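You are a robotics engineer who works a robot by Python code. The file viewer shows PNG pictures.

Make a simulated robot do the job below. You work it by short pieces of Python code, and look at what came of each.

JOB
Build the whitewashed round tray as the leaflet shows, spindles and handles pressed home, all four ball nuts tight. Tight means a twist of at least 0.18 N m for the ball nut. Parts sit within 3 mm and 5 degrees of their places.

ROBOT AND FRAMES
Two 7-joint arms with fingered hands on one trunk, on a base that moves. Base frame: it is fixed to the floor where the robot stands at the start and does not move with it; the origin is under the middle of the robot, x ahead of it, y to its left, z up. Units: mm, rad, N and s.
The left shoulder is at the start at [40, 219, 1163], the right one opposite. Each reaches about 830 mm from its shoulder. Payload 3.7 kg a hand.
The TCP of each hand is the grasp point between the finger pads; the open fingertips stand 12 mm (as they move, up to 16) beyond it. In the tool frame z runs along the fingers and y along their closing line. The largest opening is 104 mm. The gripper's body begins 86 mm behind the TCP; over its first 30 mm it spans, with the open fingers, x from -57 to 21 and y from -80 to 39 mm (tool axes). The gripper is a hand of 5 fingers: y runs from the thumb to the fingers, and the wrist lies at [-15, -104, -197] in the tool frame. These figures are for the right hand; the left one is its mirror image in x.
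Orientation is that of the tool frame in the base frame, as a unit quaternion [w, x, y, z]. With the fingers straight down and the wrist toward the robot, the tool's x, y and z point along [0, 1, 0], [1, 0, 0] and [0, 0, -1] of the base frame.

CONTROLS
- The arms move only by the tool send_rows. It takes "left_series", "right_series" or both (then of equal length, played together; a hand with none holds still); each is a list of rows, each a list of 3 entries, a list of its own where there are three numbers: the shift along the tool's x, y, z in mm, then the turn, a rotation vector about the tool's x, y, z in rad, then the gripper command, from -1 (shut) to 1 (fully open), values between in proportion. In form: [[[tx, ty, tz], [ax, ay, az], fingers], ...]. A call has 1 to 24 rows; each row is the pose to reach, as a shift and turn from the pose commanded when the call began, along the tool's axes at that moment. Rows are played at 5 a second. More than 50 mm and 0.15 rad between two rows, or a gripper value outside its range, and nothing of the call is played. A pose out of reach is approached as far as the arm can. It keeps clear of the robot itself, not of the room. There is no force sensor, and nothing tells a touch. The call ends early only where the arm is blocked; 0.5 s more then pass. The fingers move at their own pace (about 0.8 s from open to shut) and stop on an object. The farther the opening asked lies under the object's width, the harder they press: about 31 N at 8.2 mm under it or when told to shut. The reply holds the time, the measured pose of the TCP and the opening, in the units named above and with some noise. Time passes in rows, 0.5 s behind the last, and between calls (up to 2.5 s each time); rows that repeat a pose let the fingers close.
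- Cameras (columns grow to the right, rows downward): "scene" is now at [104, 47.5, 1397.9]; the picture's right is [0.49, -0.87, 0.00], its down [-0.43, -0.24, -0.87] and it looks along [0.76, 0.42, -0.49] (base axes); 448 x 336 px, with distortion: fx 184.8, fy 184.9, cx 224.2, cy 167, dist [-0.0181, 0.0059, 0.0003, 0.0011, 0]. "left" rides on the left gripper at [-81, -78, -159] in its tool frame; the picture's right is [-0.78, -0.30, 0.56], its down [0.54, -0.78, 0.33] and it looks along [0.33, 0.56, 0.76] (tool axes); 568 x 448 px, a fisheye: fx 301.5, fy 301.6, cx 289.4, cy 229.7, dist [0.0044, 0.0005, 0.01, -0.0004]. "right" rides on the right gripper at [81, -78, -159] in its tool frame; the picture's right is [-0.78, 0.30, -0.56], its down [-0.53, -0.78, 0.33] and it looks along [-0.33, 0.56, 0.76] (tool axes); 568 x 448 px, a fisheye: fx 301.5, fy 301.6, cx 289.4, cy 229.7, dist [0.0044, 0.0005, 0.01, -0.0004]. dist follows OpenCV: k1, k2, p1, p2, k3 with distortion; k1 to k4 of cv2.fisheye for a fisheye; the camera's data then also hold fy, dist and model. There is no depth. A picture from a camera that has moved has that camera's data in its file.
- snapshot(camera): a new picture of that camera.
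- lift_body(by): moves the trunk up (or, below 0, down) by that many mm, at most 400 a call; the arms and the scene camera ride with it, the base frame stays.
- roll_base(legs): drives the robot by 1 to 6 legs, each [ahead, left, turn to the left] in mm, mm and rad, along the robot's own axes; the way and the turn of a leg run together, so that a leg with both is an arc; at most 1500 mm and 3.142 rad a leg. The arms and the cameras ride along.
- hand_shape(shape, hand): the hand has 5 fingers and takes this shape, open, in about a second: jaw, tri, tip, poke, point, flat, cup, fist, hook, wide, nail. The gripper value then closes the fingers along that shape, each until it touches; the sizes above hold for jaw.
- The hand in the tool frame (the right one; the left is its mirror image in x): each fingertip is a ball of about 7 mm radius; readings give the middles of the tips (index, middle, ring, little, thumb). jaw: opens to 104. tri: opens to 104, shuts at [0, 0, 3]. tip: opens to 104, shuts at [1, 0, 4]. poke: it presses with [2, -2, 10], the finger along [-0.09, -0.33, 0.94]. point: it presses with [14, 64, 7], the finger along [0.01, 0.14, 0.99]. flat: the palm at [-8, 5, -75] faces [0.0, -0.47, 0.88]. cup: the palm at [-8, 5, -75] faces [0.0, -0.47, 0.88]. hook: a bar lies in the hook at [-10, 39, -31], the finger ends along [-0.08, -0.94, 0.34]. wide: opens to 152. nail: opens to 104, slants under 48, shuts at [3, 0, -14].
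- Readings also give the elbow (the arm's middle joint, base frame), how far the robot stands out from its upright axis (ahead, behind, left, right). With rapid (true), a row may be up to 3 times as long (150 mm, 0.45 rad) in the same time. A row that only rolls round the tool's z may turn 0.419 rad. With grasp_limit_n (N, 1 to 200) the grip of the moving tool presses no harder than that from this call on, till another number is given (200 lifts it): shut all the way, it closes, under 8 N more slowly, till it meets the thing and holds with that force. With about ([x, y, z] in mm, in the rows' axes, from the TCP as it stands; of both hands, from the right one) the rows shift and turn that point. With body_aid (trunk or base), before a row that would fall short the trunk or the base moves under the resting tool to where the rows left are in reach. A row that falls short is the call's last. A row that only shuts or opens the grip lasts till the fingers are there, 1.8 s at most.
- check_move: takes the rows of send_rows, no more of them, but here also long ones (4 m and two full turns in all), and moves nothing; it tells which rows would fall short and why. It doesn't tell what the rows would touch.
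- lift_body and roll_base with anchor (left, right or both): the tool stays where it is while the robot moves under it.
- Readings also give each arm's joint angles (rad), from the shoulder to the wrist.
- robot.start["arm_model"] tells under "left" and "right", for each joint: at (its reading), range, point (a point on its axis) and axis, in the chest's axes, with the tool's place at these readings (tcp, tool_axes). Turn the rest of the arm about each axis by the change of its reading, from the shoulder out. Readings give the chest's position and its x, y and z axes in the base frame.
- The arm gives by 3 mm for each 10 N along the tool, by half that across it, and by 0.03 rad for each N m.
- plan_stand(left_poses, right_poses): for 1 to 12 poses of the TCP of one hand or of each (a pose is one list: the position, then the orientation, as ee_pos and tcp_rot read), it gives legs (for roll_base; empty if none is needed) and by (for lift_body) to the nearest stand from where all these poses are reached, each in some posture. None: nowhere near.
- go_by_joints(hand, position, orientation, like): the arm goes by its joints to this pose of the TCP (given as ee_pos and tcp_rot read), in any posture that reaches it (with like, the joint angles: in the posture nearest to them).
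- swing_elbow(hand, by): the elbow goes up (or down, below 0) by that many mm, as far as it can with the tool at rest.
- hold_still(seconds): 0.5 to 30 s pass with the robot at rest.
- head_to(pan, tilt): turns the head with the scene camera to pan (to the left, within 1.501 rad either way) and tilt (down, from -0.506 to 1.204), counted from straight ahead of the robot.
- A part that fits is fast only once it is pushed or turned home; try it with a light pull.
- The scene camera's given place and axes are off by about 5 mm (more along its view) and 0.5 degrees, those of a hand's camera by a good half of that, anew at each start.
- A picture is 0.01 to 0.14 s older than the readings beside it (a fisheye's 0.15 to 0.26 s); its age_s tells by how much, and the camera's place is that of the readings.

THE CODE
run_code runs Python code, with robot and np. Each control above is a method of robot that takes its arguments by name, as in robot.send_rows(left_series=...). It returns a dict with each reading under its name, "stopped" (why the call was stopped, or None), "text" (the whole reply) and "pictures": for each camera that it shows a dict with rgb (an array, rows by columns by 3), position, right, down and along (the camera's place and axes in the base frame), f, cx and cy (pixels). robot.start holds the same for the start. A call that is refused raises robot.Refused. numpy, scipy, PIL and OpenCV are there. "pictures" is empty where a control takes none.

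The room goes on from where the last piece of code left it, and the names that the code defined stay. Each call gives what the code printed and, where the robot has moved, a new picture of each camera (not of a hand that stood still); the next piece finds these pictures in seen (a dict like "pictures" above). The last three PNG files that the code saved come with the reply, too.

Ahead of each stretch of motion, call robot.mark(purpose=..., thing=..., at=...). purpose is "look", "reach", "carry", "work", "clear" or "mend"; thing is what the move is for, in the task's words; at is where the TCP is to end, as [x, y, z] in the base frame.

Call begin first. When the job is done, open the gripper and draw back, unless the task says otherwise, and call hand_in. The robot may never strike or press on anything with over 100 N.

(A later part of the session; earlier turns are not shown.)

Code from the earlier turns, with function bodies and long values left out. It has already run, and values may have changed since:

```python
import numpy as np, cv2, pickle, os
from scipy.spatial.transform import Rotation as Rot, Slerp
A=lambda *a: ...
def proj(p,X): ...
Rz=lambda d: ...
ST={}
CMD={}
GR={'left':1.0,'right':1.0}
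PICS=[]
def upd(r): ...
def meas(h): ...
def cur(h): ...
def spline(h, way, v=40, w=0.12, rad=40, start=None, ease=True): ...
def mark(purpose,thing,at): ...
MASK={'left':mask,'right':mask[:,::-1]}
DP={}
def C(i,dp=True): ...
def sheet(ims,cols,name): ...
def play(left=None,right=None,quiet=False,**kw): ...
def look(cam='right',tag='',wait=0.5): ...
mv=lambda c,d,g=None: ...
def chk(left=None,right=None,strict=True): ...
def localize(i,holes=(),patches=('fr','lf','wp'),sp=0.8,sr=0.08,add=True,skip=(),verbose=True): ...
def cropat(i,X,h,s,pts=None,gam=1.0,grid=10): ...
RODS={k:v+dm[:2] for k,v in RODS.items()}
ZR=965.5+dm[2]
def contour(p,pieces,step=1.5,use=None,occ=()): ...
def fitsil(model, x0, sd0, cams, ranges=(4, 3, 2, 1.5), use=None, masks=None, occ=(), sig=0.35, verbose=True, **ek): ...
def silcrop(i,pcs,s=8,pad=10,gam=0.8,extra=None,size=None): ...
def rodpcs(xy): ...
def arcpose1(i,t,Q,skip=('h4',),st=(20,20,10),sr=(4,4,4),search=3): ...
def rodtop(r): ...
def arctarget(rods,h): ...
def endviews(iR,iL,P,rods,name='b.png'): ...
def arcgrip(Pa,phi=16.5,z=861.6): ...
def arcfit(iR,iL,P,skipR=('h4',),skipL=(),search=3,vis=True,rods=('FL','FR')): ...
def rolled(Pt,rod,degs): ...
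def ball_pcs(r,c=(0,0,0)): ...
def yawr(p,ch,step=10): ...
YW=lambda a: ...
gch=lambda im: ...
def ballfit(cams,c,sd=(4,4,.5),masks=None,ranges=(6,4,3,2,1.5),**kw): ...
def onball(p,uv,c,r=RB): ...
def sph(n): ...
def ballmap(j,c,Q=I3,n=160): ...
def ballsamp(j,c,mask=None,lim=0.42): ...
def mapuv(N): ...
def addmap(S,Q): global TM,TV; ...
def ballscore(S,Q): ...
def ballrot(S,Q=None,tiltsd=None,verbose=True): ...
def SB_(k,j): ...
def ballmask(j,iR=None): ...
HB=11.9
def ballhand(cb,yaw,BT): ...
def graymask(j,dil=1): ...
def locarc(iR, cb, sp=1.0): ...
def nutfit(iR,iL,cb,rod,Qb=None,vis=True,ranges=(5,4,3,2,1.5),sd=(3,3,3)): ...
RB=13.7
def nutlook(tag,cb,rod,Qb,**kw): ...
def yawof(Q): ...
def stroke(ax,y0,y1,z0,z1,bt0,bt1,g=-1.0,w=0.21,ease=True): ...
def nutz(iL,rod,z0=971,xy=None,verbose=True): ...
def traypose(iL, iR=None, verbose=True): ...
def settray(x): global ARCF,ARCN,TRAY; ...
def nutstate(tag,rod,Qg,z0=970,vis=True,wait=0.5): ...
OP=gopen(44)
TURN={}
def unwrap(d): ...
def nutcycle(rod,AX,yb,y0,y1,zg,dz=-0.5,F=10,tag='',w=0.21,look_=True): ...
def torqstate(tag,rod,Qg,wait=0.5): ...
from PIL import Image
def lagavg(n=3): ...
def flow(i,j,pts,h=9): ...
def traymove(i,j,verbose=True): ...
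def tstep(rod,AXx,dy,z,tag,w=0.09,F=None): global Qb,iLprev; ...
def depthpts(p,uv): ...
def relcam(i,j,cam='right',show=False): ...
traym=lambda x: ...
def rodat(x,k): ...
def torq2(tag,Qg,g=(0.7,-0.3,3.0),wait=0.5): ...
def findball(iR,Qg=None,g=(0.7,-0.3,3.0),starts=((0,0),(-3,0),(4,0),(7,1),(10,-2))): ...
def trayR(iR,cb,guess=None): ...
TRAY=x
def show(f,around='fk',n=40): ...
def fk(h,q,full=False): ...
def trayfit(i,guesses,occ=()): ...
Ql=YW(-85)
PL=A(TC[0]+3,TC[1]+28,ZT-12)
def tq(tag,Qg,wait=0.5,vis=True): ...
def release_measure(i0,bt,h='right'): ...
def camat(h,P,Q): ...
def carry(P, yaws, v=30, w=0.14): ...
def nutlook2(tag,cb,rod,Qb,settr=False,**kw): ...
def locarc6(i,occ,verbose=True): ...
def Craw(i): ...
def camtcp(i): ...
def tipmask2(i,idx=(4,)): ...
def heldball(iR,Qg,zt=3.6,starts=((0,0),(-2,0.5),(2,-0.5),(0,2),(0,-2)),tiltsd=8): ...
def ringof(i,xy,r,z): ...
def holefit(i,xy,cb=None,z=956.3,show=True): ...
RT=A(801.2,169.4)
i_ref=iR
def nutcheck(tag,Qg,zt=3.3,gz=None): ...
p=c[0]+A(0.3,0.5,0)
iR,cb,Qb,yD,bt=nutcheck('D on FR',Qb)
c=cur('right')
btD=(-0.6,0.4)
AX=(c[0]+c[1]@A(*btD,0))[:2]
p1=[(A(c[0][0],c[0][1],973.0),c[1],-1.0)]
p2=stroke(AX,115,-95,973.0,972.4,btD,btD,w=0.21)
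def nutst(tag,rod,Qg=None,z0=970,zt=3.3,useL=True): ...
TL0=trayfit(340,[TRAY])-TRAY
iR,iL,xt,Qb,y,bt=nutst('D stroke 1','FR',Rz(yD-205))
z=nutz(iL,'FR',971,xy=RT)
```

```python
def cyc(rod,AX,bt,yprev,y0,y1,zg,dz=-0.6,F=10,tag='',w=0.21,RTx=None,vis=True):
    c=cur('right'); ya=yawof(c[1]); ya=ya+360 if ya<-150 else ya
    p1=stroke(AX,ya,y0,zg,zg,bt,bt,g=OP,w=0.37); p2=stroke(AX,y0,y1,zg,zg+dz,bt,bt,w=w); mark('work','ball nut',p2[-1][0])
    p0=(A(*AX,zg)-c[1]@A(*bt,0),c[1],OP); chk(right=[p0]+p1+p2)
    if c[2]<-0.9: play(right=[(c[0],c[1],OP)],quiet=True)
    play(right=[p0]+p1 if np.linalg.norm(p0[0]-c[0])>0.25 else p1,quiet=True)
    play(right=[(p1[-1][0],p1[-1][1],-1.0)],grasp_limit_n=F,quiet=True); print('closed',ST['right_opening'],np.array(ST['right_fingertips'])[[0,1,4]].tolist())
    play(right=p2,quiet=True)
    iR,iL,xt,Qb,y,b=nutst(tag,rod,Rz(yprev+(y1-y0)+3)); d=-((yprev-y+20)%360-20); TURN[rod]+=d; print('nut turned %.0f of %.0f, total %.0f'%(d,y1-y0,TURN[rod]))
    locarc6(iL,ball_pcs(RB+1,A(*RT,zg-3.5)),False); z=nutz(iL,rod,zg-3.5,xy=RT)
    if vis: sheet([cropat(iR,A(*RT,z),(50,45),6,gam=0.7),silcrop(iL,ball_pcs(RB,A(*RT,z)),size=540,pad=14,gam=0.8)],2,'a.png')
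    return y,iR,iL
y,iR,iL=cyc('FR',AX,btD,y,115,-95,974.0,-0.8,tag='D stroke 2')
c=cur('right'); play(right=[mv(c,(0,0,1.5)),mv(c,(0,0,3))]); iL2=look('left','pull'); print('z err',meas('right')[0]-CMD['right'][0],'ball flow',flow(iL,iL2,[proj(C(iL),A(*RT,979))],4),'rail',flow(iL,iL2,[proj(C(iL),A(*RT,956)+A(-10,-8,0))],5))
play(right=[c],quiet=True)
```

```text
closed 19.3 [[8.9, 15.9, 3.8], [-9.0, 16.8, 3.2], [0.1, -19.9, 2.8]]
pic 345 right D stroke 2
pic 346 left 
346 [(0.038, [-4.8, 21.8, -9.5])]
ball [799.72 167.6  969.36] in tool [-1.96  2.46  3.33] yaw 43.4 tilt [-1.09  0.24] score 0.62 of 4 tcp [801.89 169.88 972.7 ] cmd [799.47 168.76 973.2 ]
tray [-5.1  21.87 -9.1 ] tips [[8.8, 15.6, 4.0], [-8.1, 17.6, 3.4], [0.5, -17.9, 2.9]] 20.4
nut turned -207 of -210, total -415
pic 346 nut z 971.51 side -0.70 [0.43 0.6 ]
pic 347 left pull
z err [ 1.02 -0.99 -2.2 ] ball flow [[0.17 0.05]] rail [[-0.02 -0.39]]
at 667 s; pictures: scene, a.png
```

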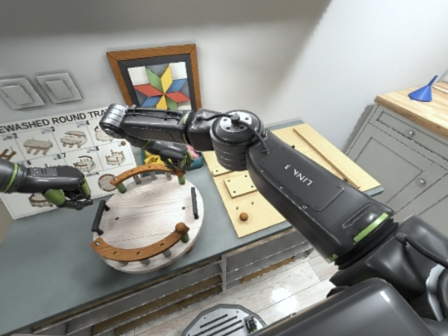

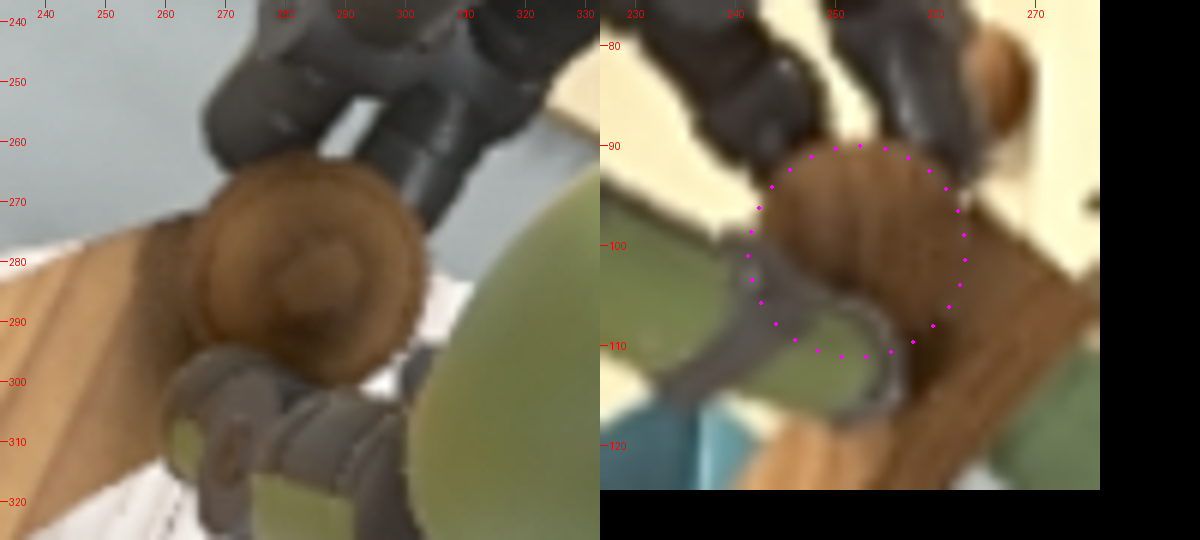

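```python
for k in range(4):
    yp=y; y,iR,iL=cyc('FR',AX,btD,y,115,-95,973.7-0.58*k,-0.55,tag='D stroke %d'%(k+3))
    if (yp-y)%360<190: print('slip'); break
```

```text
closed 21.7 [[8.8, 15.4, 3.9], [-9.6, 14.6, 4.3], [0.2, -20.8, 4.3]]
pic 348 right D stroke 3
pic 349 left 
349 [(0.041, [-3.8, 23.4, -8.6])]
ball [801.41 169.56 969.66] in tool [-1.44  0.71  3.29] yaw -162.4 tilt [-1.34  0.7 ] score 0.71 of 2 tcp [802.9  170.14 972.95] cmd [799.47 168.76 973.15]
tray [-4.11 23.4  -8.18] tips [[9.3, 15.1, 4.1], [-8.7, 16.5, 3.8], [1.3, -19.9, 1.8]] 22.2
nut turned -206 of -210, total -621
pic 349 nut z 970.71 side -1.26 [0.44 0.54]
closed 20.0 [[8.7, 15.0, 3.8], [-8.6, 17.0, 4.1], [-0.2, -20.0, 4.1]]
pic 350 right D stroke 4
pic 351 left 
351 [(0.04, [-4.4, 21.9, -9.4])]
ball [800.14 167.07 970.77] in tool [-2.56  0.66  3.29] yaw -9.8 tilt [-0.83 -0.53] score 0.66 of 4 tcp [802.74 167.51 974.06] cmd [799.47 168.76 972.57]
tray [-4.67 21.92 -8.98] tips [[9.7, 13.9, 4.6], [-8.0, 17.3, 4.9], [1.9, -19.0, 3.3]] 17.3
nut turned -207 of -210, total -828
pic 351 nut z 970.11 side -1.41 [0.49 0.68]
closed 20.9 [[8.8, 15.1, 4.1], [-8.8, 15.7, 3.6], [-0.3, -20.0, 3.5]]
pic 352 right D stroke 5
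pic 353 left 
353 [(0.04, [-3.4, 22.9, -8.8])]
ball [802.52 169.08 967.25] in tool [0.18 0.65 3.18] yaw 136.9 tilt [-0.25 -0.31] score 0.70 of 1 tcp [802.39 169.76 970.43] cmd [799.47 168.76 971.99]
tray [-3.66 22.98 -8.41] tips [[8.3, 16.2, 4.7], [-8.0, 16.2, 4.6], [0.8, -19.5, 3.2]] 21.0
nut turned -213 of -210, total -1041
pic 353 nut z 969.25 side -0.31 [0.45 0.7 ]
closed 22.6 [[9.6, 14.3, 2.6], [-9.2, 18.3, 4.0], [-0.3, -20.6, 2.8]]
pic 354 right D stroke 6
pic 355 left 
355 [(0.042, [-4.0, 22.3, -9.2])]
ball [802.22 169.09 968.91] in tool [-2.33  0.38  3.32] yaw -69.7 tilt [0.1  0.09] score 0.50 of 3 tcp [804.54 169.25 972.25] cmd [799.47 168.76 971.41]
tray [-4.34 22.34 -8.81] tips [[9.1, 13.6, 4.0], [-7.4, 16.0, 4.1], [0.2, -16.9, 3.0]] 17.3
nut turned -207 of -210, total -1248
pic 355 nut z 965.88 side 1.88 [0.57 1.07]
at 714 s; pictures: scene, a.png
```

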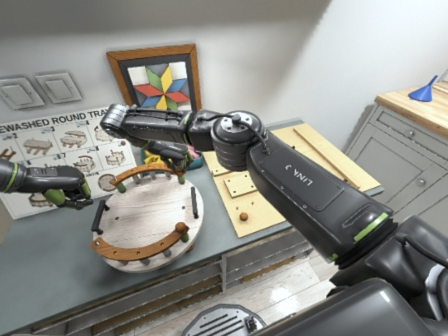

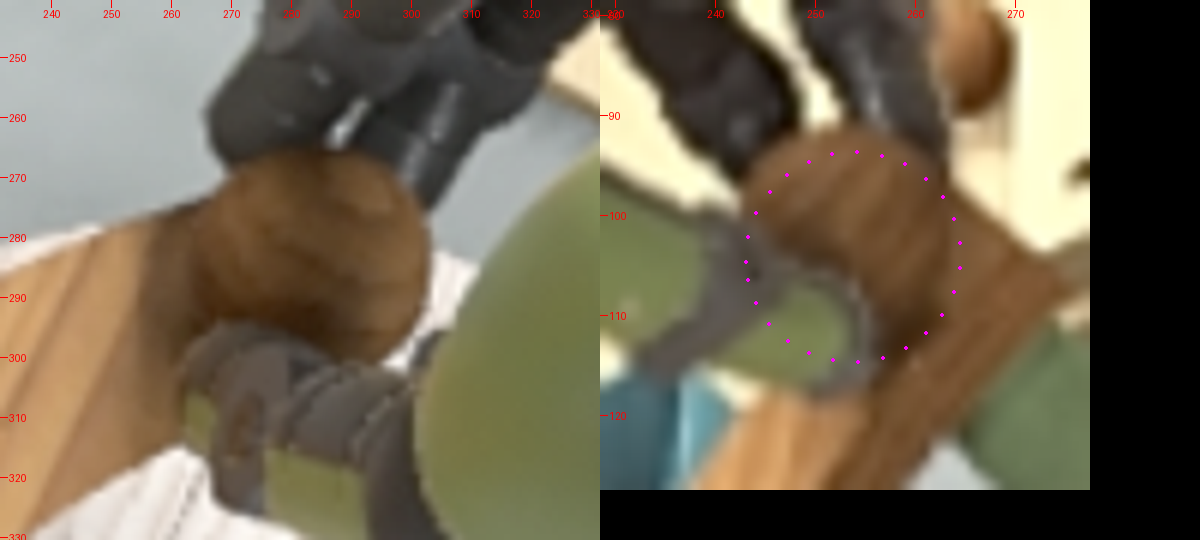

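```python
yp=y; y,iR,iL=cyc('FR',AX,btD,y,118,-45,971.5,-0.4,tag='D stroke 7a'); print(np.degrees(Rot.from_matrix(meas('right')[1]@CMD['right'][1].T).as_rotvec()))
```

```text
closed 18.9 [[9.3, 14.2, 4.9], [-7.9, 15.3, 3.7], [-0.7, -21.5, 2.8]]
pic 356 right D stroke 7a
pic 357 left 
357 [(0.042, [-4.5, 22.2, -9.4])]
ball [800.82 166.84 967.27] in tool [-2.5   0.55  3.23] yaw 133.8 tilt [ 0.15 -0.66] score 0.78 of 4 tcp [802.2 169.  970.5] cmd [798.98 169.12 971.1 ]
tray [-4.77 22.25 -9.02] tips [[9.3, 14.7, 3.8], [-9.2, 16.7, 3.7], [1.3, -18.6, 2.7]] 19.5
nut turned -157 of -163, total -1404
pic 357 nut z 967.11 side 1.58 [1.04 0.72]
[-0.18 -0.27 -0.34]
at 725 s; pictures: scene, right, a.png
```

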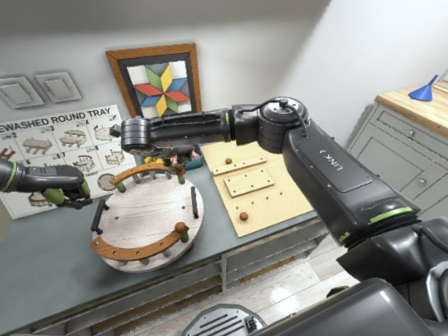

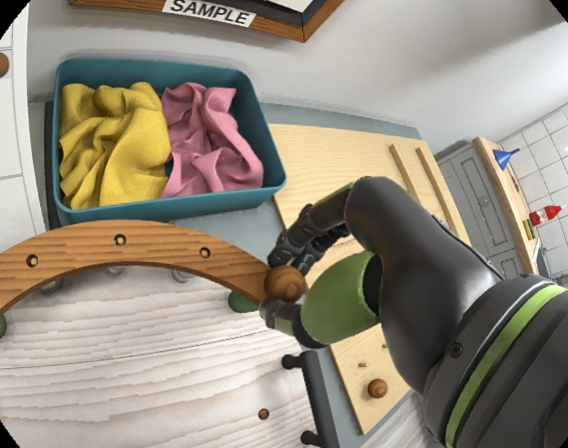

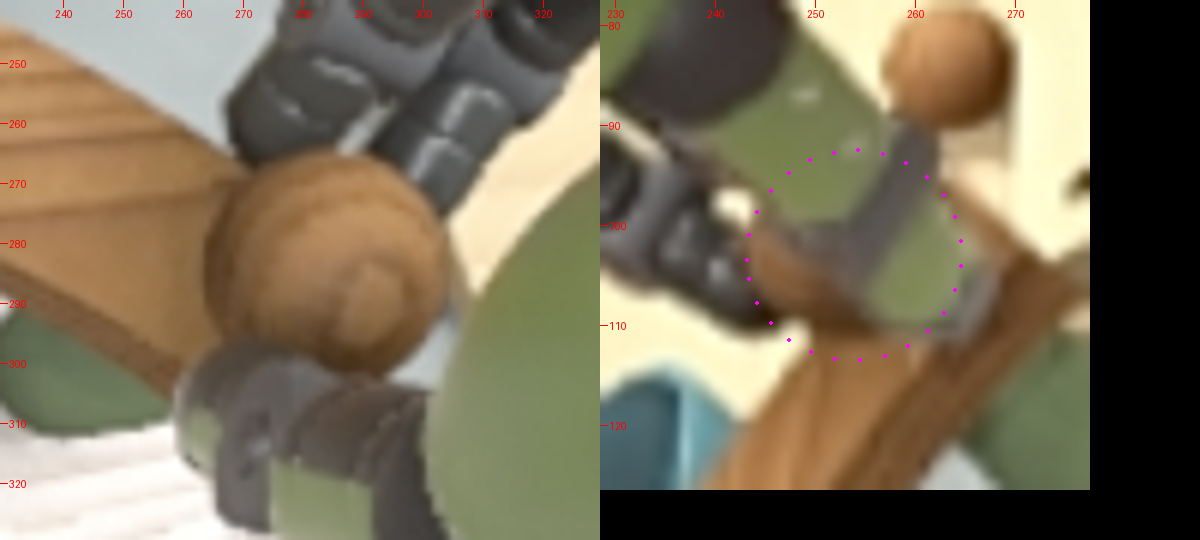

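```python
p2=stroke(AX,-45,-95,971.1,971.0,btD,btD,w=0.17); mark('work','ball nut',p2[-1][0]); play(right=p2,quiet=True); yp=y
iR,iL,xt,Qb,y,b=nutst('D stroke 7b','FR',Rz(yp-47)); d=-((yp-y+20)%360-20); TURN['FR']+=d; print(d,TURN,np.degrees(Rot.from_matrix(meas('right')[1]@CMD['right'][1].T).as_rotvec()))
cropat(iR,A(*RT,968),(50,45),6,gam=0.7).save('a.png')
```

```text
pic 358 right D stroke 7b
pic 359 left 
359 [(0.04, [-5.6, 22.7, -9.6])]
ball [798.54 168.08 967.34] in tool [-3.16  0.65  3.31] yaw 85.9 tilt [ 0.12 -1.6 ] score 0.61 of 5 tcp [801.73 168.47 970.66] cmd [799.47 168.76 971.  ]
tray [-5.88 22.78 -9.21] tips [[8.1, 14.5, 4.0], [-9.2, 18.0, 3.6], [-1.8, -18.8, 3.4]] 18.9
-47.92810466761159 {'NR': -1565, 'FR': np.float64(-1452.2850527528794)} [-0.33 -0.4  -0.02]
at 727 s; pictures: scene, right, a.png
```

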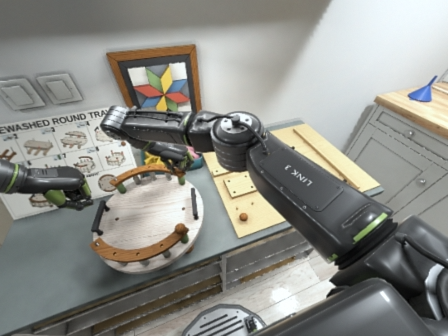

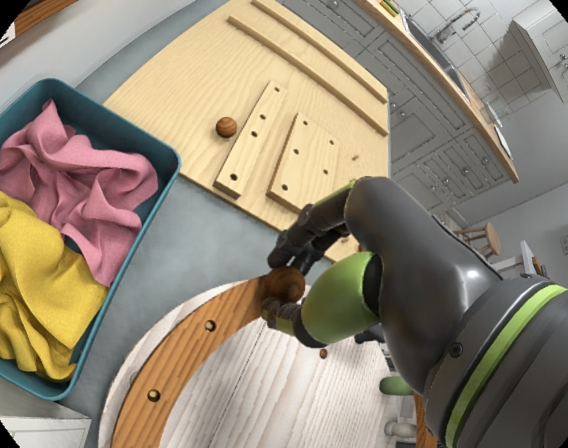

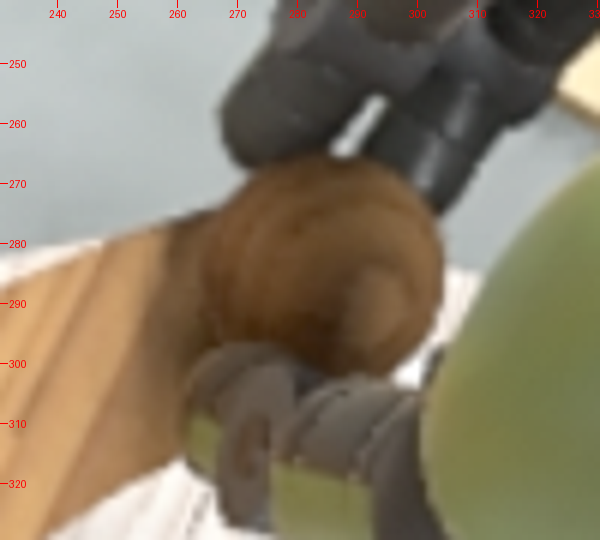

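```python
mark('reach','ball nut',A(*AX,970))
r=robot.hand_shape(shape='tip',hand='right'); upd(r); GR['right']=1.0
BT2=(0.3,0.0); zt=970.0; AX=A(798.5,168.6); c=cur('right'); b=(c[1].T@(A(*AX,0)-c[0]*A(1,1,0)))[:2]
pr=[(A(*AX,zt)-c[1]@A(*BT2,0),c[1],0.5)]+stroke(AX,-95,112,zt,zt,BT2,BT2,g=OP,w=0.37)
pl=spline('left',[(A(PL[0],PL[1]+18,985),Ql,1.0),(PL+A(0,0,12),Ql,1.0)],v=30)+[(PL+A(0,0,z),Ql,1.0) for z in (3,-4,-9,-12)]
pl=[cur('left')]*5+pl; pr=pr+[pr[-1]]*(len(pl)-len(pr)); print(len(pl),len(pr),[round(yawof(p[1])) for p in pr],np.array([p[0] for p in pl])[5:].round(0).tolist())
chk(left=pl,right=pr); play(left=pl,right=pr); print('left err',meas('left')[0]-CMD['left'][0])
i1=look('right','D pinch open'); cb,Qb,y,bt=heldball(i1,Rz(y),2.0,tiltsd=2); print(ST['right_fingertips'])
silcrop(i1,ball_pcs(RB,cb),size=600,pad=40,gam=0.7).save('a.png')
```

```text
17 17 [-95, -85, -64, -43, -23, -2, 19, 40, 60, 81, 102, 112, 112, 112, 112, 112, 112] [[719.0, 407.0, 1000.0], [718.0, 381.0, 995.0], [717.0, 357.0, 988.0], [716.0, 339.0, 976.0], [716.0, 326.0, 957.0], [716.0, 320.0, 933.0], [716.0, 314.0, 907.0], [716.0, 312.0, 894.0], [716.0, 312.0, 885.0], [716.0, 312.0, 878.0], [716.0, 312.0, 873.0], [716.0, 312.0, 870.0]]
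left err [ 0.79  0.68 10.12]
pic 360 right D pinch open
ball [799.69 166.75 969.  ] in tool [ 3.12 -0.91  1.95] yaw 73.1 tilt [-3.23  4.3 ] score 0.14 of 4 tcp [802.24 168.75 970.95] cmd [798.78 168.71 970.  ]
[[0.3, 29.4, 4.3], [-9.3, -3.7, -46.4], [-25.1, -6.7, -54.4], [-36.0, -7.4, -61.7], [-0.3, -30.3, 3.3]]
at 734 s; pictures: scene, right, left, a.png
```

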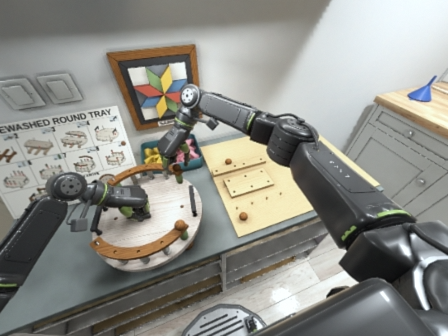

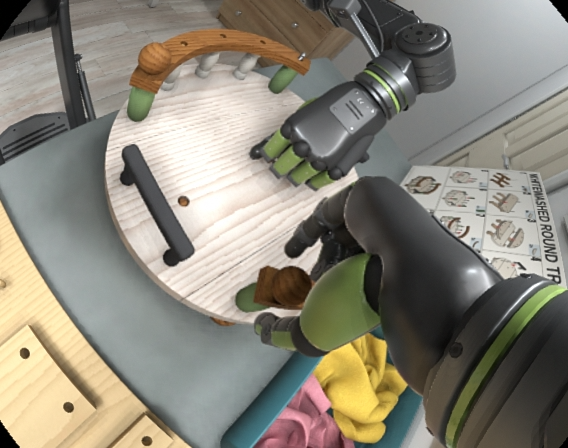

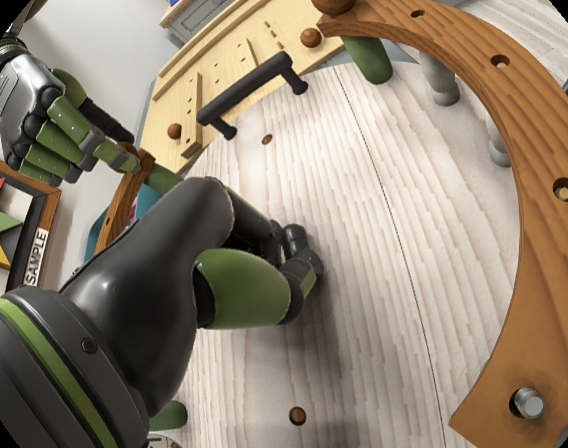

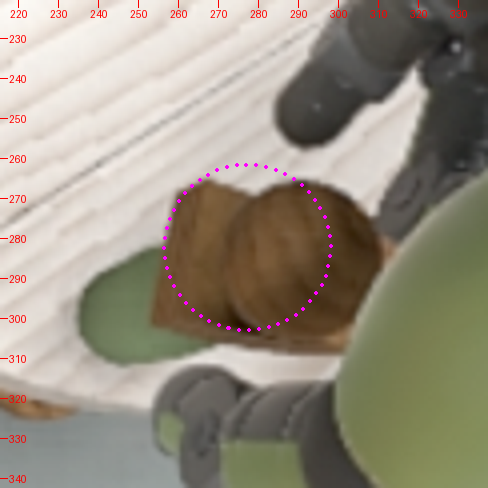

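```python
cb,Qb,y,bt=heldball(i1,Rz(86),2.0,starts=((-8,1),(-7,3),(-10,0)),tiltsd=2)
x=trayfit(i1,[TRAY,TRAY+A(3,0,1.5),TRAY+A(5,2,2),TRAY+A(7,0,0)],occ=ball_pcs(RB+1,cb)); print(x,rodat(x,'FR'),TRAY)
x339=fitsil(traym,TRAY,[4,4,2],[Craw(342)],ranges=(5,4,3,2,1.5),masks=[graymask(342,2)|MASK['right']],occ=ball_pcs(RB+1,A(*RT,972)),minG=5,verbose=False)[0]; print('raw fit at insertion',x339,rodat(x339,'FR'))
iL=look('left','fist down',0); print(flow(322,iL,[proj(C(322),A(*RODS['NL'],960)),(272,129),(297,406)],7))
sheet([silcrop(i1,traym(x)+ball_pcs(RB,cb),size=800,pad=10),silcrop(i1,ball_pcs(RB,cb),size=600,pad=40,gam=0.7)],2,'a.png')
```

```text
ball [808.21 173.34 968.85] in tool [-7.25  2.02  2.11] yaw 86.7 tilt [-0.37 -0.41] score 0.73 of 2 tcp [802.24 168.75 970.95] cmd [798.78 168.71 970.  ]
360 [(0.083, [-3.9, 22.5, -9.4]), (0.065, [-0.6, 28.5, -8.3]), (0.066, [-0.6, 28.6, -8.3]), (0.065, [-0.6, 28.5, -8.3])]
[-0.62 28.52 -8.33] [806.98 175.72] [-5.2  21.8  -9.15]
raw fit at insertion [-4.69 22.53 -9.97] [799.59 167.22]
pic 361 left fist down
[[-0.6   6.4 ]
 [-5.02 10.29]
 [ 0.76  9.91]]
at 734 s; pictures: a.png
```

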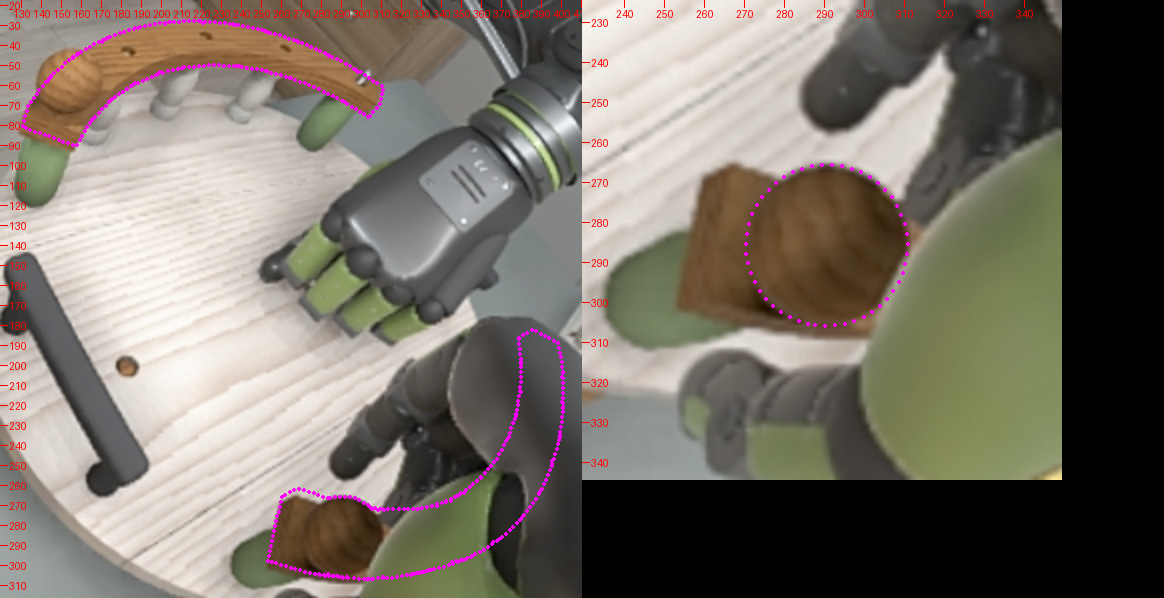

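```python
settray(x+A(0,0,0.6)); c=cur('right'); AX=(c[0]+c[1]@A(bt[0],bt[1],0))[:2]; print(AX); RT=cb[:2]; yrel={'FR':86.7-x[2]}
p=A(*AX,zt-0.4)-c[1]@A(*BT2,0); zt=p[2]; mark('work','ball nut',p)
play(right=[(p,c[1],OP)],quiet=True); play(right=[(p,c[1],-1.0)],grasp_limit_n=200,quiet=True); print(np.array(ST['right_fingertips'])[[0,4]].tolist(),ST['right_opening'])
def tq2(tag,yg,h='right',rod='FR'):
    i=look(h,tag,0.5); cb,Qb,y,bt=heldball(i,Rz(yg),2.0,starts=((0,0),(-3.5,1),(3.5,0),(-6,1),(6,0)),tiltsd=2)
    g=TRAY.copy(); nr=rodat(g,rod); g=g+A(cb[0]-nr[0],cb[1]-nr[1],0); x=trayfit(i,[g],occ=ball_pcs(RB+1,cb)); t,Q=camtcp(i)
    lag=np.degrees(Rot.from_matrix(PICS[i]['tcp'][1]@CMD[h][1].T).as_rotvec()); o='left' if h=='right' else 'right'
    d=-((yrel[rod]-(y-x[2])+30)%360-30); yrel[rod]=y-x[2]; TURN[rod]+=d
    print(tag,'cmd %.1f'%yawof(CMD[h][1]),'lag',lag,'perr',PICS[i]['tcp'][0]-CMD[h][0],'nut moved %.1f total %.0f'%(d,TURN[rod]),PICS[i]['tips'][[0,4]].tolist(),'anchor %.1f'%(meas(o)[0]-CMD[o][0])[2])
    silcrop(i,ball_pcs(RB,cb),size=500,pad=40,gam=0.7).save('a.png'); return i,y,bt
play(right=stroke(AX,112,52,zt,zt,BT2,BT2,w=0.12,ease=False),quiet=True)
i2,y,bt=tq2('D pinch 60',86-50)
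```

```text
[804.75 173.3 ]
[[-0.4, 18.0, 4.7], [-0.4, -16.8, 2.9]] 19.9
pic 362 right D pinch 60
ball [808.57 174.29 966.9 ] in tool [-0.56  1.65  1.69] yaw 32.6 tilt [-0.43 -1.37] score 0.71 of 5 tcp [807.12 173.34 968.59] cmd [804.98 173.12 969.6 ]
362 [(0.077, [-2.7, 23.9, -7.4])]
D pinch 60 cmd 52.0 lag [0.11 0.2  0.09] perr [-0.98 -0.37 -0.5 ] nut moved -55.0 total -1507 [[-0.5, 17.5, 2.5], [-0.4, -17.5, 3.6]] anchor 11.1
at 739 s; pictures: scene, right, a.png
```

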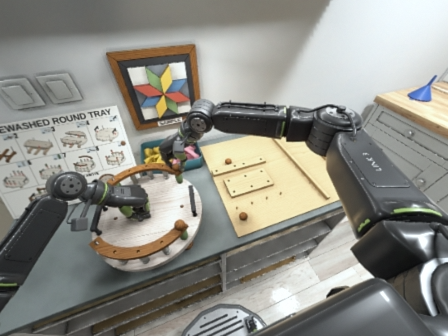

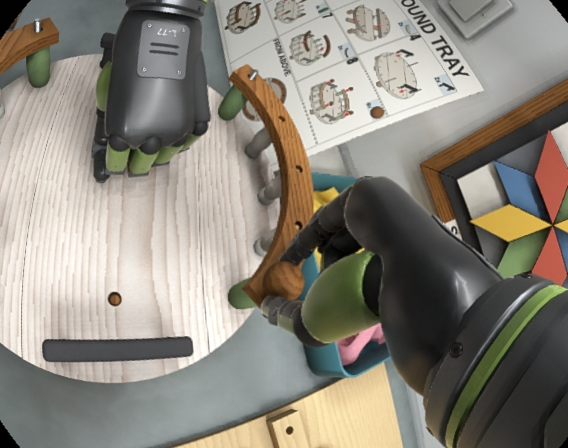

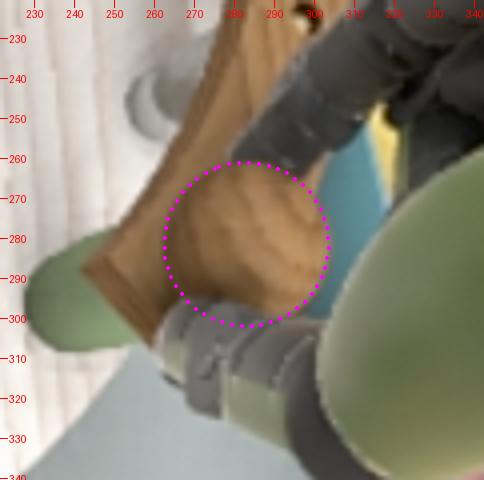

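```python
play(right=stroke(AX,52,12,zt,zt,BT2,BT2,w=0.1,ease=False),quiet=True)
i2,y,bt=tq2('D pinch 100',y-32)
```

```text
pic 363 right D pinch 100
ball [807.86 172.39 966.82] in tool [-0.34  1.82  1.71] yaw -3.0 tilt [-0.77 -0.75] score 0.77 of 3 tcp [806.02 172.36 968.54] cmd [804.81 173.01 969.6 ]
363 [(0.059, [-2.6, 23.0, -7.9])]
D pinch 100 cmd 12.0 lag [-0.07  0.09  0.13] perr [-1.14 -0.03 -0.6 ] nut moved -35.1 total -1542 [[-0.2, 17.6, 3.1], [-0.4, -17.5, 3.6]] anchor 11.0
at 742 s; pictures: scene, right, a.png
```

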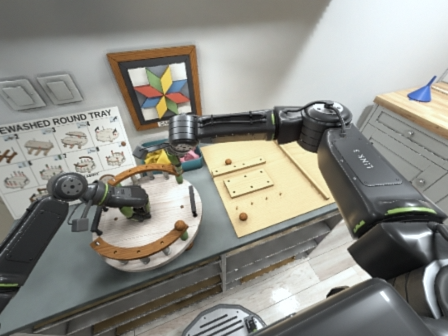

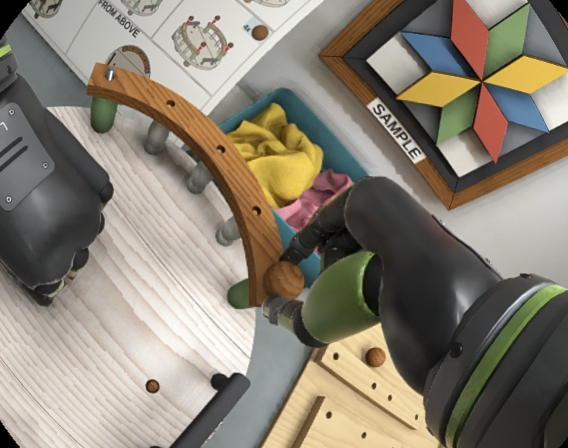

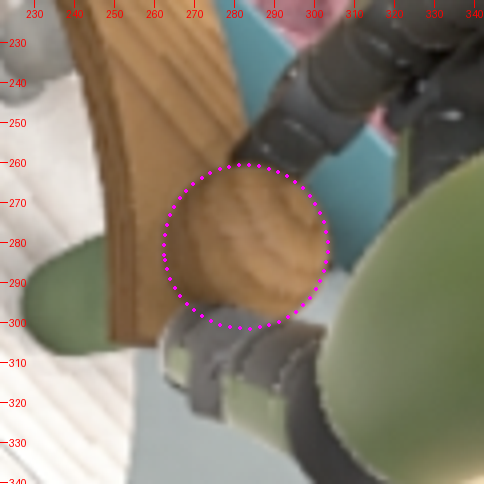

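```python
p2=stroke(AX,12,-18,zt,zt,BT2,BT2,w=0.09,ease=False); chk(right=p2); play(right=p2,quiet=True)
i2,y,bt=tq2('D pinch 130',y-22)
```

```text
pic 364 right D pinch 130
ball [806.96 171.11 967.92] in tool [-0.2   1.62  1.72] yaw -26.5 tilt [-0.86 -0.78] score 0.71 of 4 tcp [805.48 171.78 969.65] cmd [804.66 173.02 969.6 ]
364 [(0.105, [-1.6, 22.9, -7.7])]
D pinch 130 cmd -18.0 lag [0.   0.26 0.49] perr [-0.78  0.21 -0.8 ] nut moved -23.8 total -1566 [[-0.2, 17.6, 3.1], [-2.4, -16.7, 2.9]] anchor 11.3
at 744 s; pictures: scene, right, a.png
```

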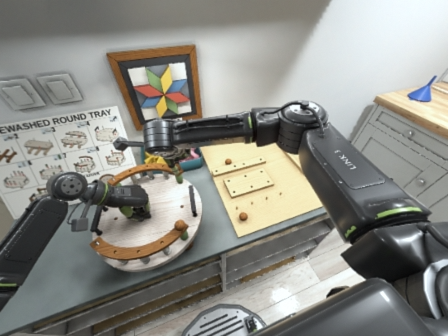

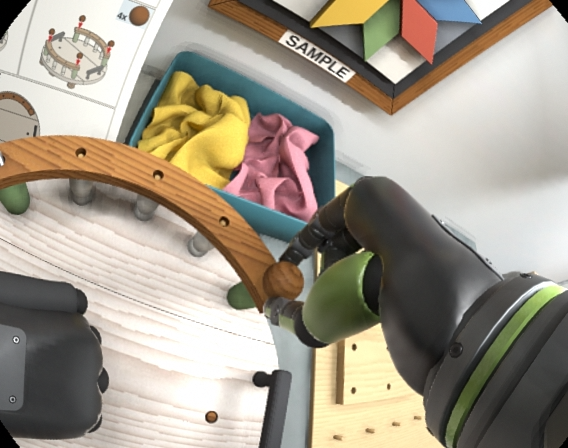

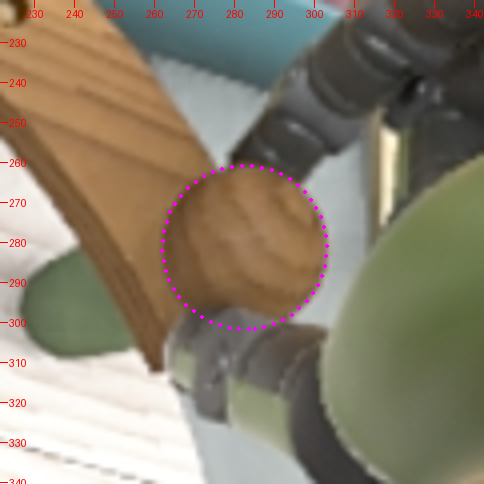

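```python
p2=stroke(AX,-18,-38,zt,zt,BT2,BT2,w=0.08,ease=False); chk(right=p2); play(right=p2,quiet=True)
i2,y,bt=tq2('D pinch 150',y-13)
```

```text
pic 365 right D pinch 150
ball [808.44 173.75 967.03] in tool [6.63 1.3  1.61] yaw -27.7 tilt [-0.86 -0.43] score 0.71 of 4 tcp [803.34 169.34 968.69] cmd [804.56 173.06 969.6 ]
365 [(0.35, [-0.7, 25.5, -8.1])]
D pinch 150 cmd -38.0 lag [-0.5   0.1   0.07] perr [-2.09 -4.87 -1.6 ] nut moved -0.8 total -1567 [[-0.2, 15.6, 2.5], [-2.0, -15.7, 2.1]] anchor 13.3
at 746 s; pictures: scene, right, a.png
```

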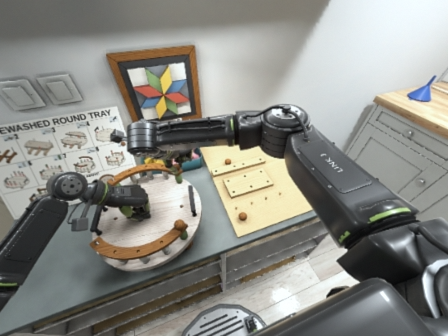

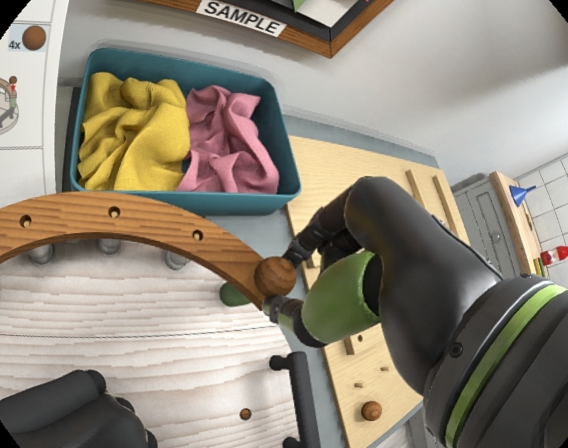

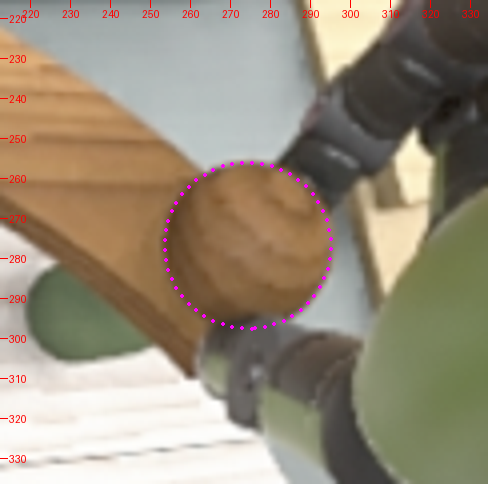

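```python
i3,T=release_measure(i2,bt)
cb,Qb,y2,bt2=heldball(i3,Rz(y),2.0,starts=((0,0),(-3.5,1),(3.5,0)),tiltsd=2); x=trayfit(i3,[TRAY,TRAY+A(-1,-4,0.3)],occ=ball_pcs(RB+1,cb)); print(y2-x[2],yrel)
```

```text
pic 366 right released
rel 365 366 n 109 med 0.21 shift [2.69 5.29 0.61] rot deg [0.269, -0.512, -0.04] sd [0.007, 0.046, 0.008] -> twist 0.02 Nm
force on hand [-17.91 -35.3   -2.05] its moment -0.101 => twist on nut 0.12 Nm
ball [806.6  173.91 967.22] in tool [0.92 1.22 1.88] yaw -26.7 tilt [-0.55 -0.14] score 0.74 of 2 tcp [805.06 173.94 969.1 ] cmd [804.56 173.06 969.6 ]
366 [(0.075, [0.4, 28.7, -9.2]), (0.081, [-2.7, 25.0, -7.3])]
-17.517408833912615 {'FR': np.float64(-19.617378838070938)}
at 748 s; pictures: scene, right
```

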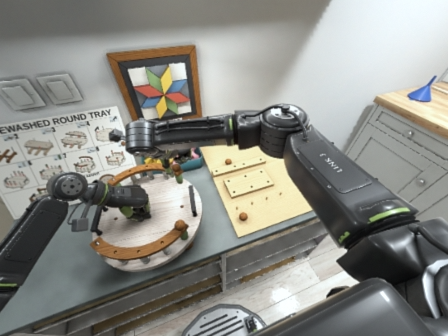

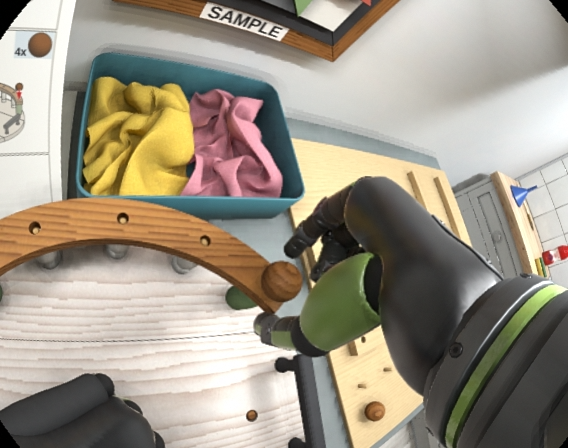

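```python
for lab,L in (('free',[(299,30),(310,-18),(312,40),(318,18),(320,75),(326,10),(327,55),(331,37),(335,-2),(360,112),(366,-38)]),('B',[(300,30),(301,20),(303,10),(305,-2),(323,30),(324,10),(330,37),(332,12),(333,-2)]),('D',[(356,-45),(362,52),(363,12),(364,-18),(365,-38)])):
    for j,yc in L:
        old=DP.pop(j,None); t0,Q0=camtcp(j); localize(j,[],patches=('lf','wp'),add=False,verbose=False); t,Q=camtcp(j)
        print(lab,j,yc,'reading %.2f rawcam %.2f loc %.2f'%(yawof(PICS[j]['tcp'][1])-yc,yawof(Q0)-yc,yawof(Q)-yc),j in DP)
```

```text
free 299 30 reading -0.15 rawcam -0.21 loc -0.20 True
free 310 -18 reading -0.00 rawcam 0.01 loc 0.02 True
free 312 40 reading -0.07 rawcam 0.05 loc 0.04 True
free 318 18 reading 0.07 rawcam -0.04 loc -0.11 True
free 320 75 reading -0.15 rawcam -0.17 loc -0.17 True
free 326 10 reading 0.18 rawcam 0.28 loc 0.29 True
free 327 55 reading -0.01 rawcam -0.01 loc 0.06 True
free 331 37 reading -0.05 rawcam -0.02 loc -0.07 True
free 335 -2 reading -0.20 rawcam -0.21 loc -0.09 True
free 360 112 reading 0.07 rawcam -0.03 loc 0.01 True
free 366 -38 reading 0.01 rawcam 0.02 loc 0.05 True
B 300 30 reading -0.15 rawcam -0.21 loc -0.19 True
B 301 20 reading 0.07 rawcam 0.18 loc 0.11 True
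B 303 10 reading -0.08 rawcam 0.04 loc 0.09 True
B 305 -2 reading 0.38 rawcam 0.29 loc 0.43 True
B 323 30 reading -0.01 rawcam -0.02 loc 0.04 True
B 324 10 reading 0.08 rawcam 0.10 loc 0.12 True
B 330 37 reading 0.57 rawcam 0.38 loc 0.42 True
B 332 12 reading 0.28 rawcam 0.33 loc 0.33 True
B 333 -2 reading -0.04 rawcam 0.14 loc 0.10 True
no features
D 356 -45 reading -0.34 rawcam -0.36 loc -0.36 False
D 362 52 reading 0.09 rawcam 0.27 loc 0.24 True
D 363 12 reading 0.13 rawcam 0.06 loc 0.08 True
D 364 -18 reading 0.49 rawcam 0.47 loc 0.51 True
D 365 -38 reading 0.08 rawcam -0.02 loc -0.02 True
at 748 s; pictures: none, as the robot has not moved
```

```python
c=cur('right'); AX=(c[0]+c[1]@A(bt2[0],bt2[1],0))[:2]; BT3=(-0.7,1.2); mark('work','ball nut',A(*AX,zt))
play(right=stroke(AX,-38,-12,zt,zt,bt2[:2],BT3,g=OP,w=0.14,ease=False),quiet=True); c=cur('right'); play(right=[(c[0],c[1],-1.0)],grasp_limit_n=200,quiet=True); print(np.array(ST['right_fingertips'])[[0,4]].tolist(),ST['right_opening'])
play(right=stroke(AX,-12,-27,zt,zt,BT3,BT3,w=0.07,ease=False),quiet=True)
i2=look('right','D verify',0.5); t,Q=camtcp(i2); print('lag %.2f'%(yawof(Q)+27),PICS[i2]['tips'][[0,4]].tolist())
cb,Qb,y,bt=heldball(i2,Rz(-29),2.0,starts=((0,1),(-3.5,1),(3.5,1),(-6,1),(6,1)),tiltsd=2)
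```

```text
[[-0.2, 17.1, 4.1], [0.0, -17.3, 1.8]] 16.5
pic 367 right D verify
lag 0.52 [[0.5, 18.0, 4.6], [-5.0, -17.7, 2.3]]
ball [807.36 173.07 966.88] in tool [-2.03  1.9   1.71] yaw -27.0 tilt [-0.86 -0.62] score 0.71 of 4 tcp [806.56 175.73 968.58] cmd [805.34 174.21 969.6 ]
at 753 s; pictures: scene, right
```

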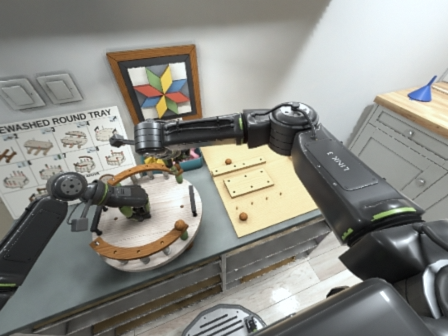

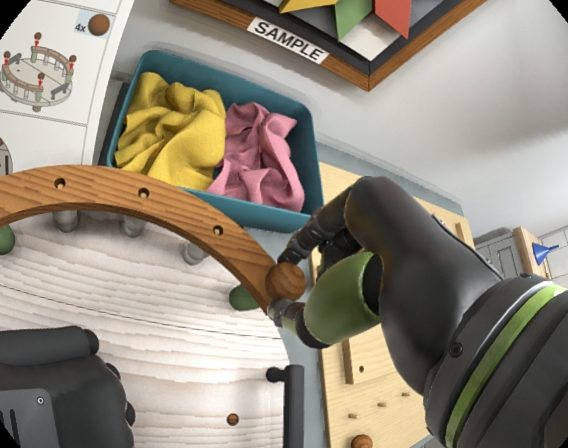

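```python
i3,T=release_measure(i2,bt)
cb,Qb,y2,bt2=heldball(i3,Rz(y),2.0,starts=((0,0),(-3.5,1),(3.5,0)),tiltsd=2)
```

```text
pic 368 right released
rel 367 368 n 119 med 0.13 shift [-0.92 -0.39  0.92] rot deg [-0.015, 0.04, -0.325] sd [0.009, 0.038, 0.009] -> twist 0.19 Nm
force on hand [ 6.16  2.61 -3.08] its moment 0.018 => twist on nut 0.17 Nm
ball [807.72 174.41 968.37] in tool [-0.75  2.01  1.9 ] yaw -27.6 tilt [-0.74 -0.15] score 0.74 of 2 tcp [806.26 175.99 970.27] cmd [805.34 174.21 969.6 ]
at 756 s; pictures: scene, right
```

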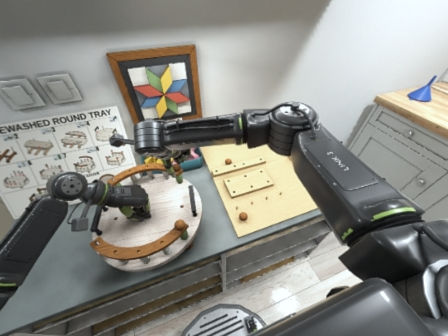

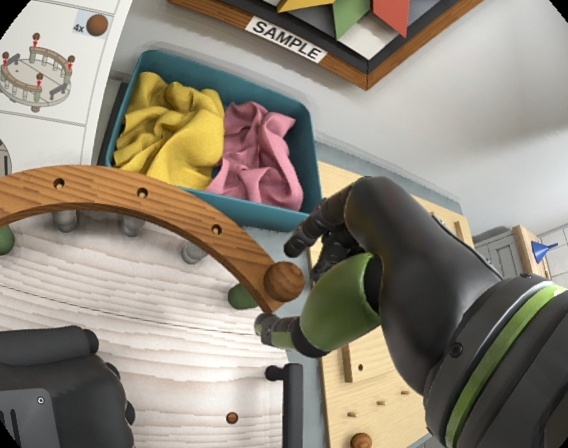

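```python
c=cur('right'); AX=(c[0]+c[1]@A(bt2[0],bt2[1],0))[:2]; BT3=(-2.5,1.5); p=A(*AX,zt)-c[1]@A(*BT3,0); mark('work','ball nut',p)
play(right=[(p,c[1],OP-0.1),(p,c[1],-1.0)],grasp_limit_n=200,quiet=True); print(np.array(ST['right_fingertips'])[[0,4]].tolist(),ST['right_opening'])
q=stroke(AX,-27,-49,zt,zt,BT3,BT3,w=0.14,ease=False); chk(right=q); play(right=q,quiet=True)
i2=look('right','D brisk',0.5); t,Q=camtcp(i2); print('lag %.2f'%(yawof(Q)+49),PICS[i2]['tips'][[0,4]].tolist())
cb,Qb,y,bt=heldball(i2,Rz(-33),2.0,starts=((0,1),(-3.5,1),(3.5,1),(-6,1),(6,1)),tiltsd=2)
i3,T=release_measure(i2,bt)
cb,Qb,y2,bt2=heldball(i3,Rz(y),2.0,starts=((0,1),(-3.5,1),(3.5,0)),tiltsd=2)
```

```text
[[0.0, 16.7, 4.0], [-0.3, -16.6, 1.9]] 19.2
pic 369 right D brisk
lag 0.19 [[2.0, 4.0, 0.8], [5.4, -4.1, -1.0]]
ball [807.27 174.42 967.93] in tool [-3.87  0.72  1.99] yaw -20.8 tilt [ 0.12 -6.23] score 0.22 of 4 tcp [809.7  177.51 969.93] cmd [807.69 175.4  969.6 ]
pic 370 right released
rel 369 370 n 132 med 0.40 shift [-2.48 -2.19 -0.15] rot deg [-0.178, 0.304, -0.139] sd [0.009, 0.037, 0.008] -> twist 0.08 Nm
force on hand [16.55 14.62  0.49] its moment 0.015 => twist on nut 0.07 Nm
ball [804.41 172.43 966.96] in tool [-4.46  1.11  1.99] yaw -32.8 tilt [ 8.95 -6.78] score 0.15 of 3 tcp [807.03 176.21 968.93] cmd [807.69 175.4  969.6 ]
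at 761 s; pictures: scene, right
```

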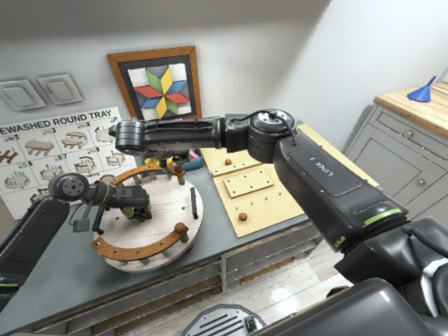

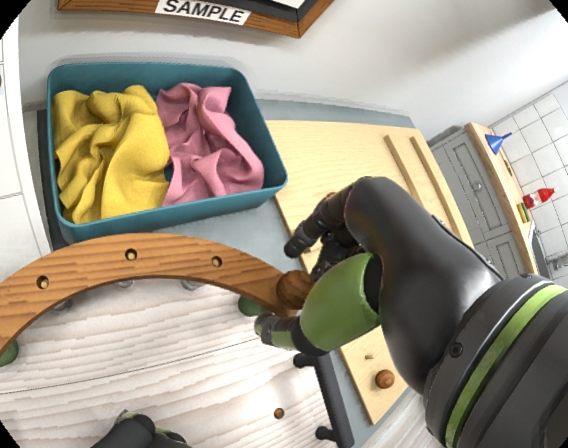

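```python
cb,Qb,y2,bt2=heldball(i3,Rz(-28),2.0,starts=((-12,0),(-14,1),(-10,-1),(-16,0)),tiltsd=2)
S=ballsamp(i3,cb); ballrot(S,None,tiltsd=2)
g=TRAY.copy(); nr=rodat(g,'FR'); dd=A(cb[0]-nr[0],cb[1]-nr[1],0)
x=trayfit(i3,[g+dd,g+dd*0.6+A(0,0,-1.5),g+dd*0.6+A(0,0,1.5)],occ=ball_pcs(RB+1,cb)); print(x,y2-x[2],yrel)
iL=look('left','after pop',0); print(meas('left')[0]-CMD['left'][0])
sheet([silcrop(i3,ball_pcs(RB,cb),size=500,pad=40,gam=0.7),cropat(i2,cb,(60,60),4,gam=0.7),Image.fromarray(PICS[iL]['rgb'])],3,'a.png')
```

```text
ball [799.22 167.27 966.96] in tool [-11.76   1.58   2.01] yaw -29.1 tilt [-1.33 -0.38] score 0.65 of 2 tcp [807.03 176.21 968.93] cmd [807.69 175.4  969.6 ]
ball yaw -29.0 tilt [-1.3  -0.36] score 0.66 n 2644
370 [(0.179, [-6.2, 21.8, -8.8]), (0.19, [-6.2, 21.8, -8.8]), (0.079, [-6.1, 21.8, -6.1])]
[-6.14 21.75 -6.13] -22.977369482449138 {'FR': np.float64(-19.617378838070938)}
pic 371 left after pop
[-0.9  -4.56 11.82]
at 761 s; pictures: a.png
```

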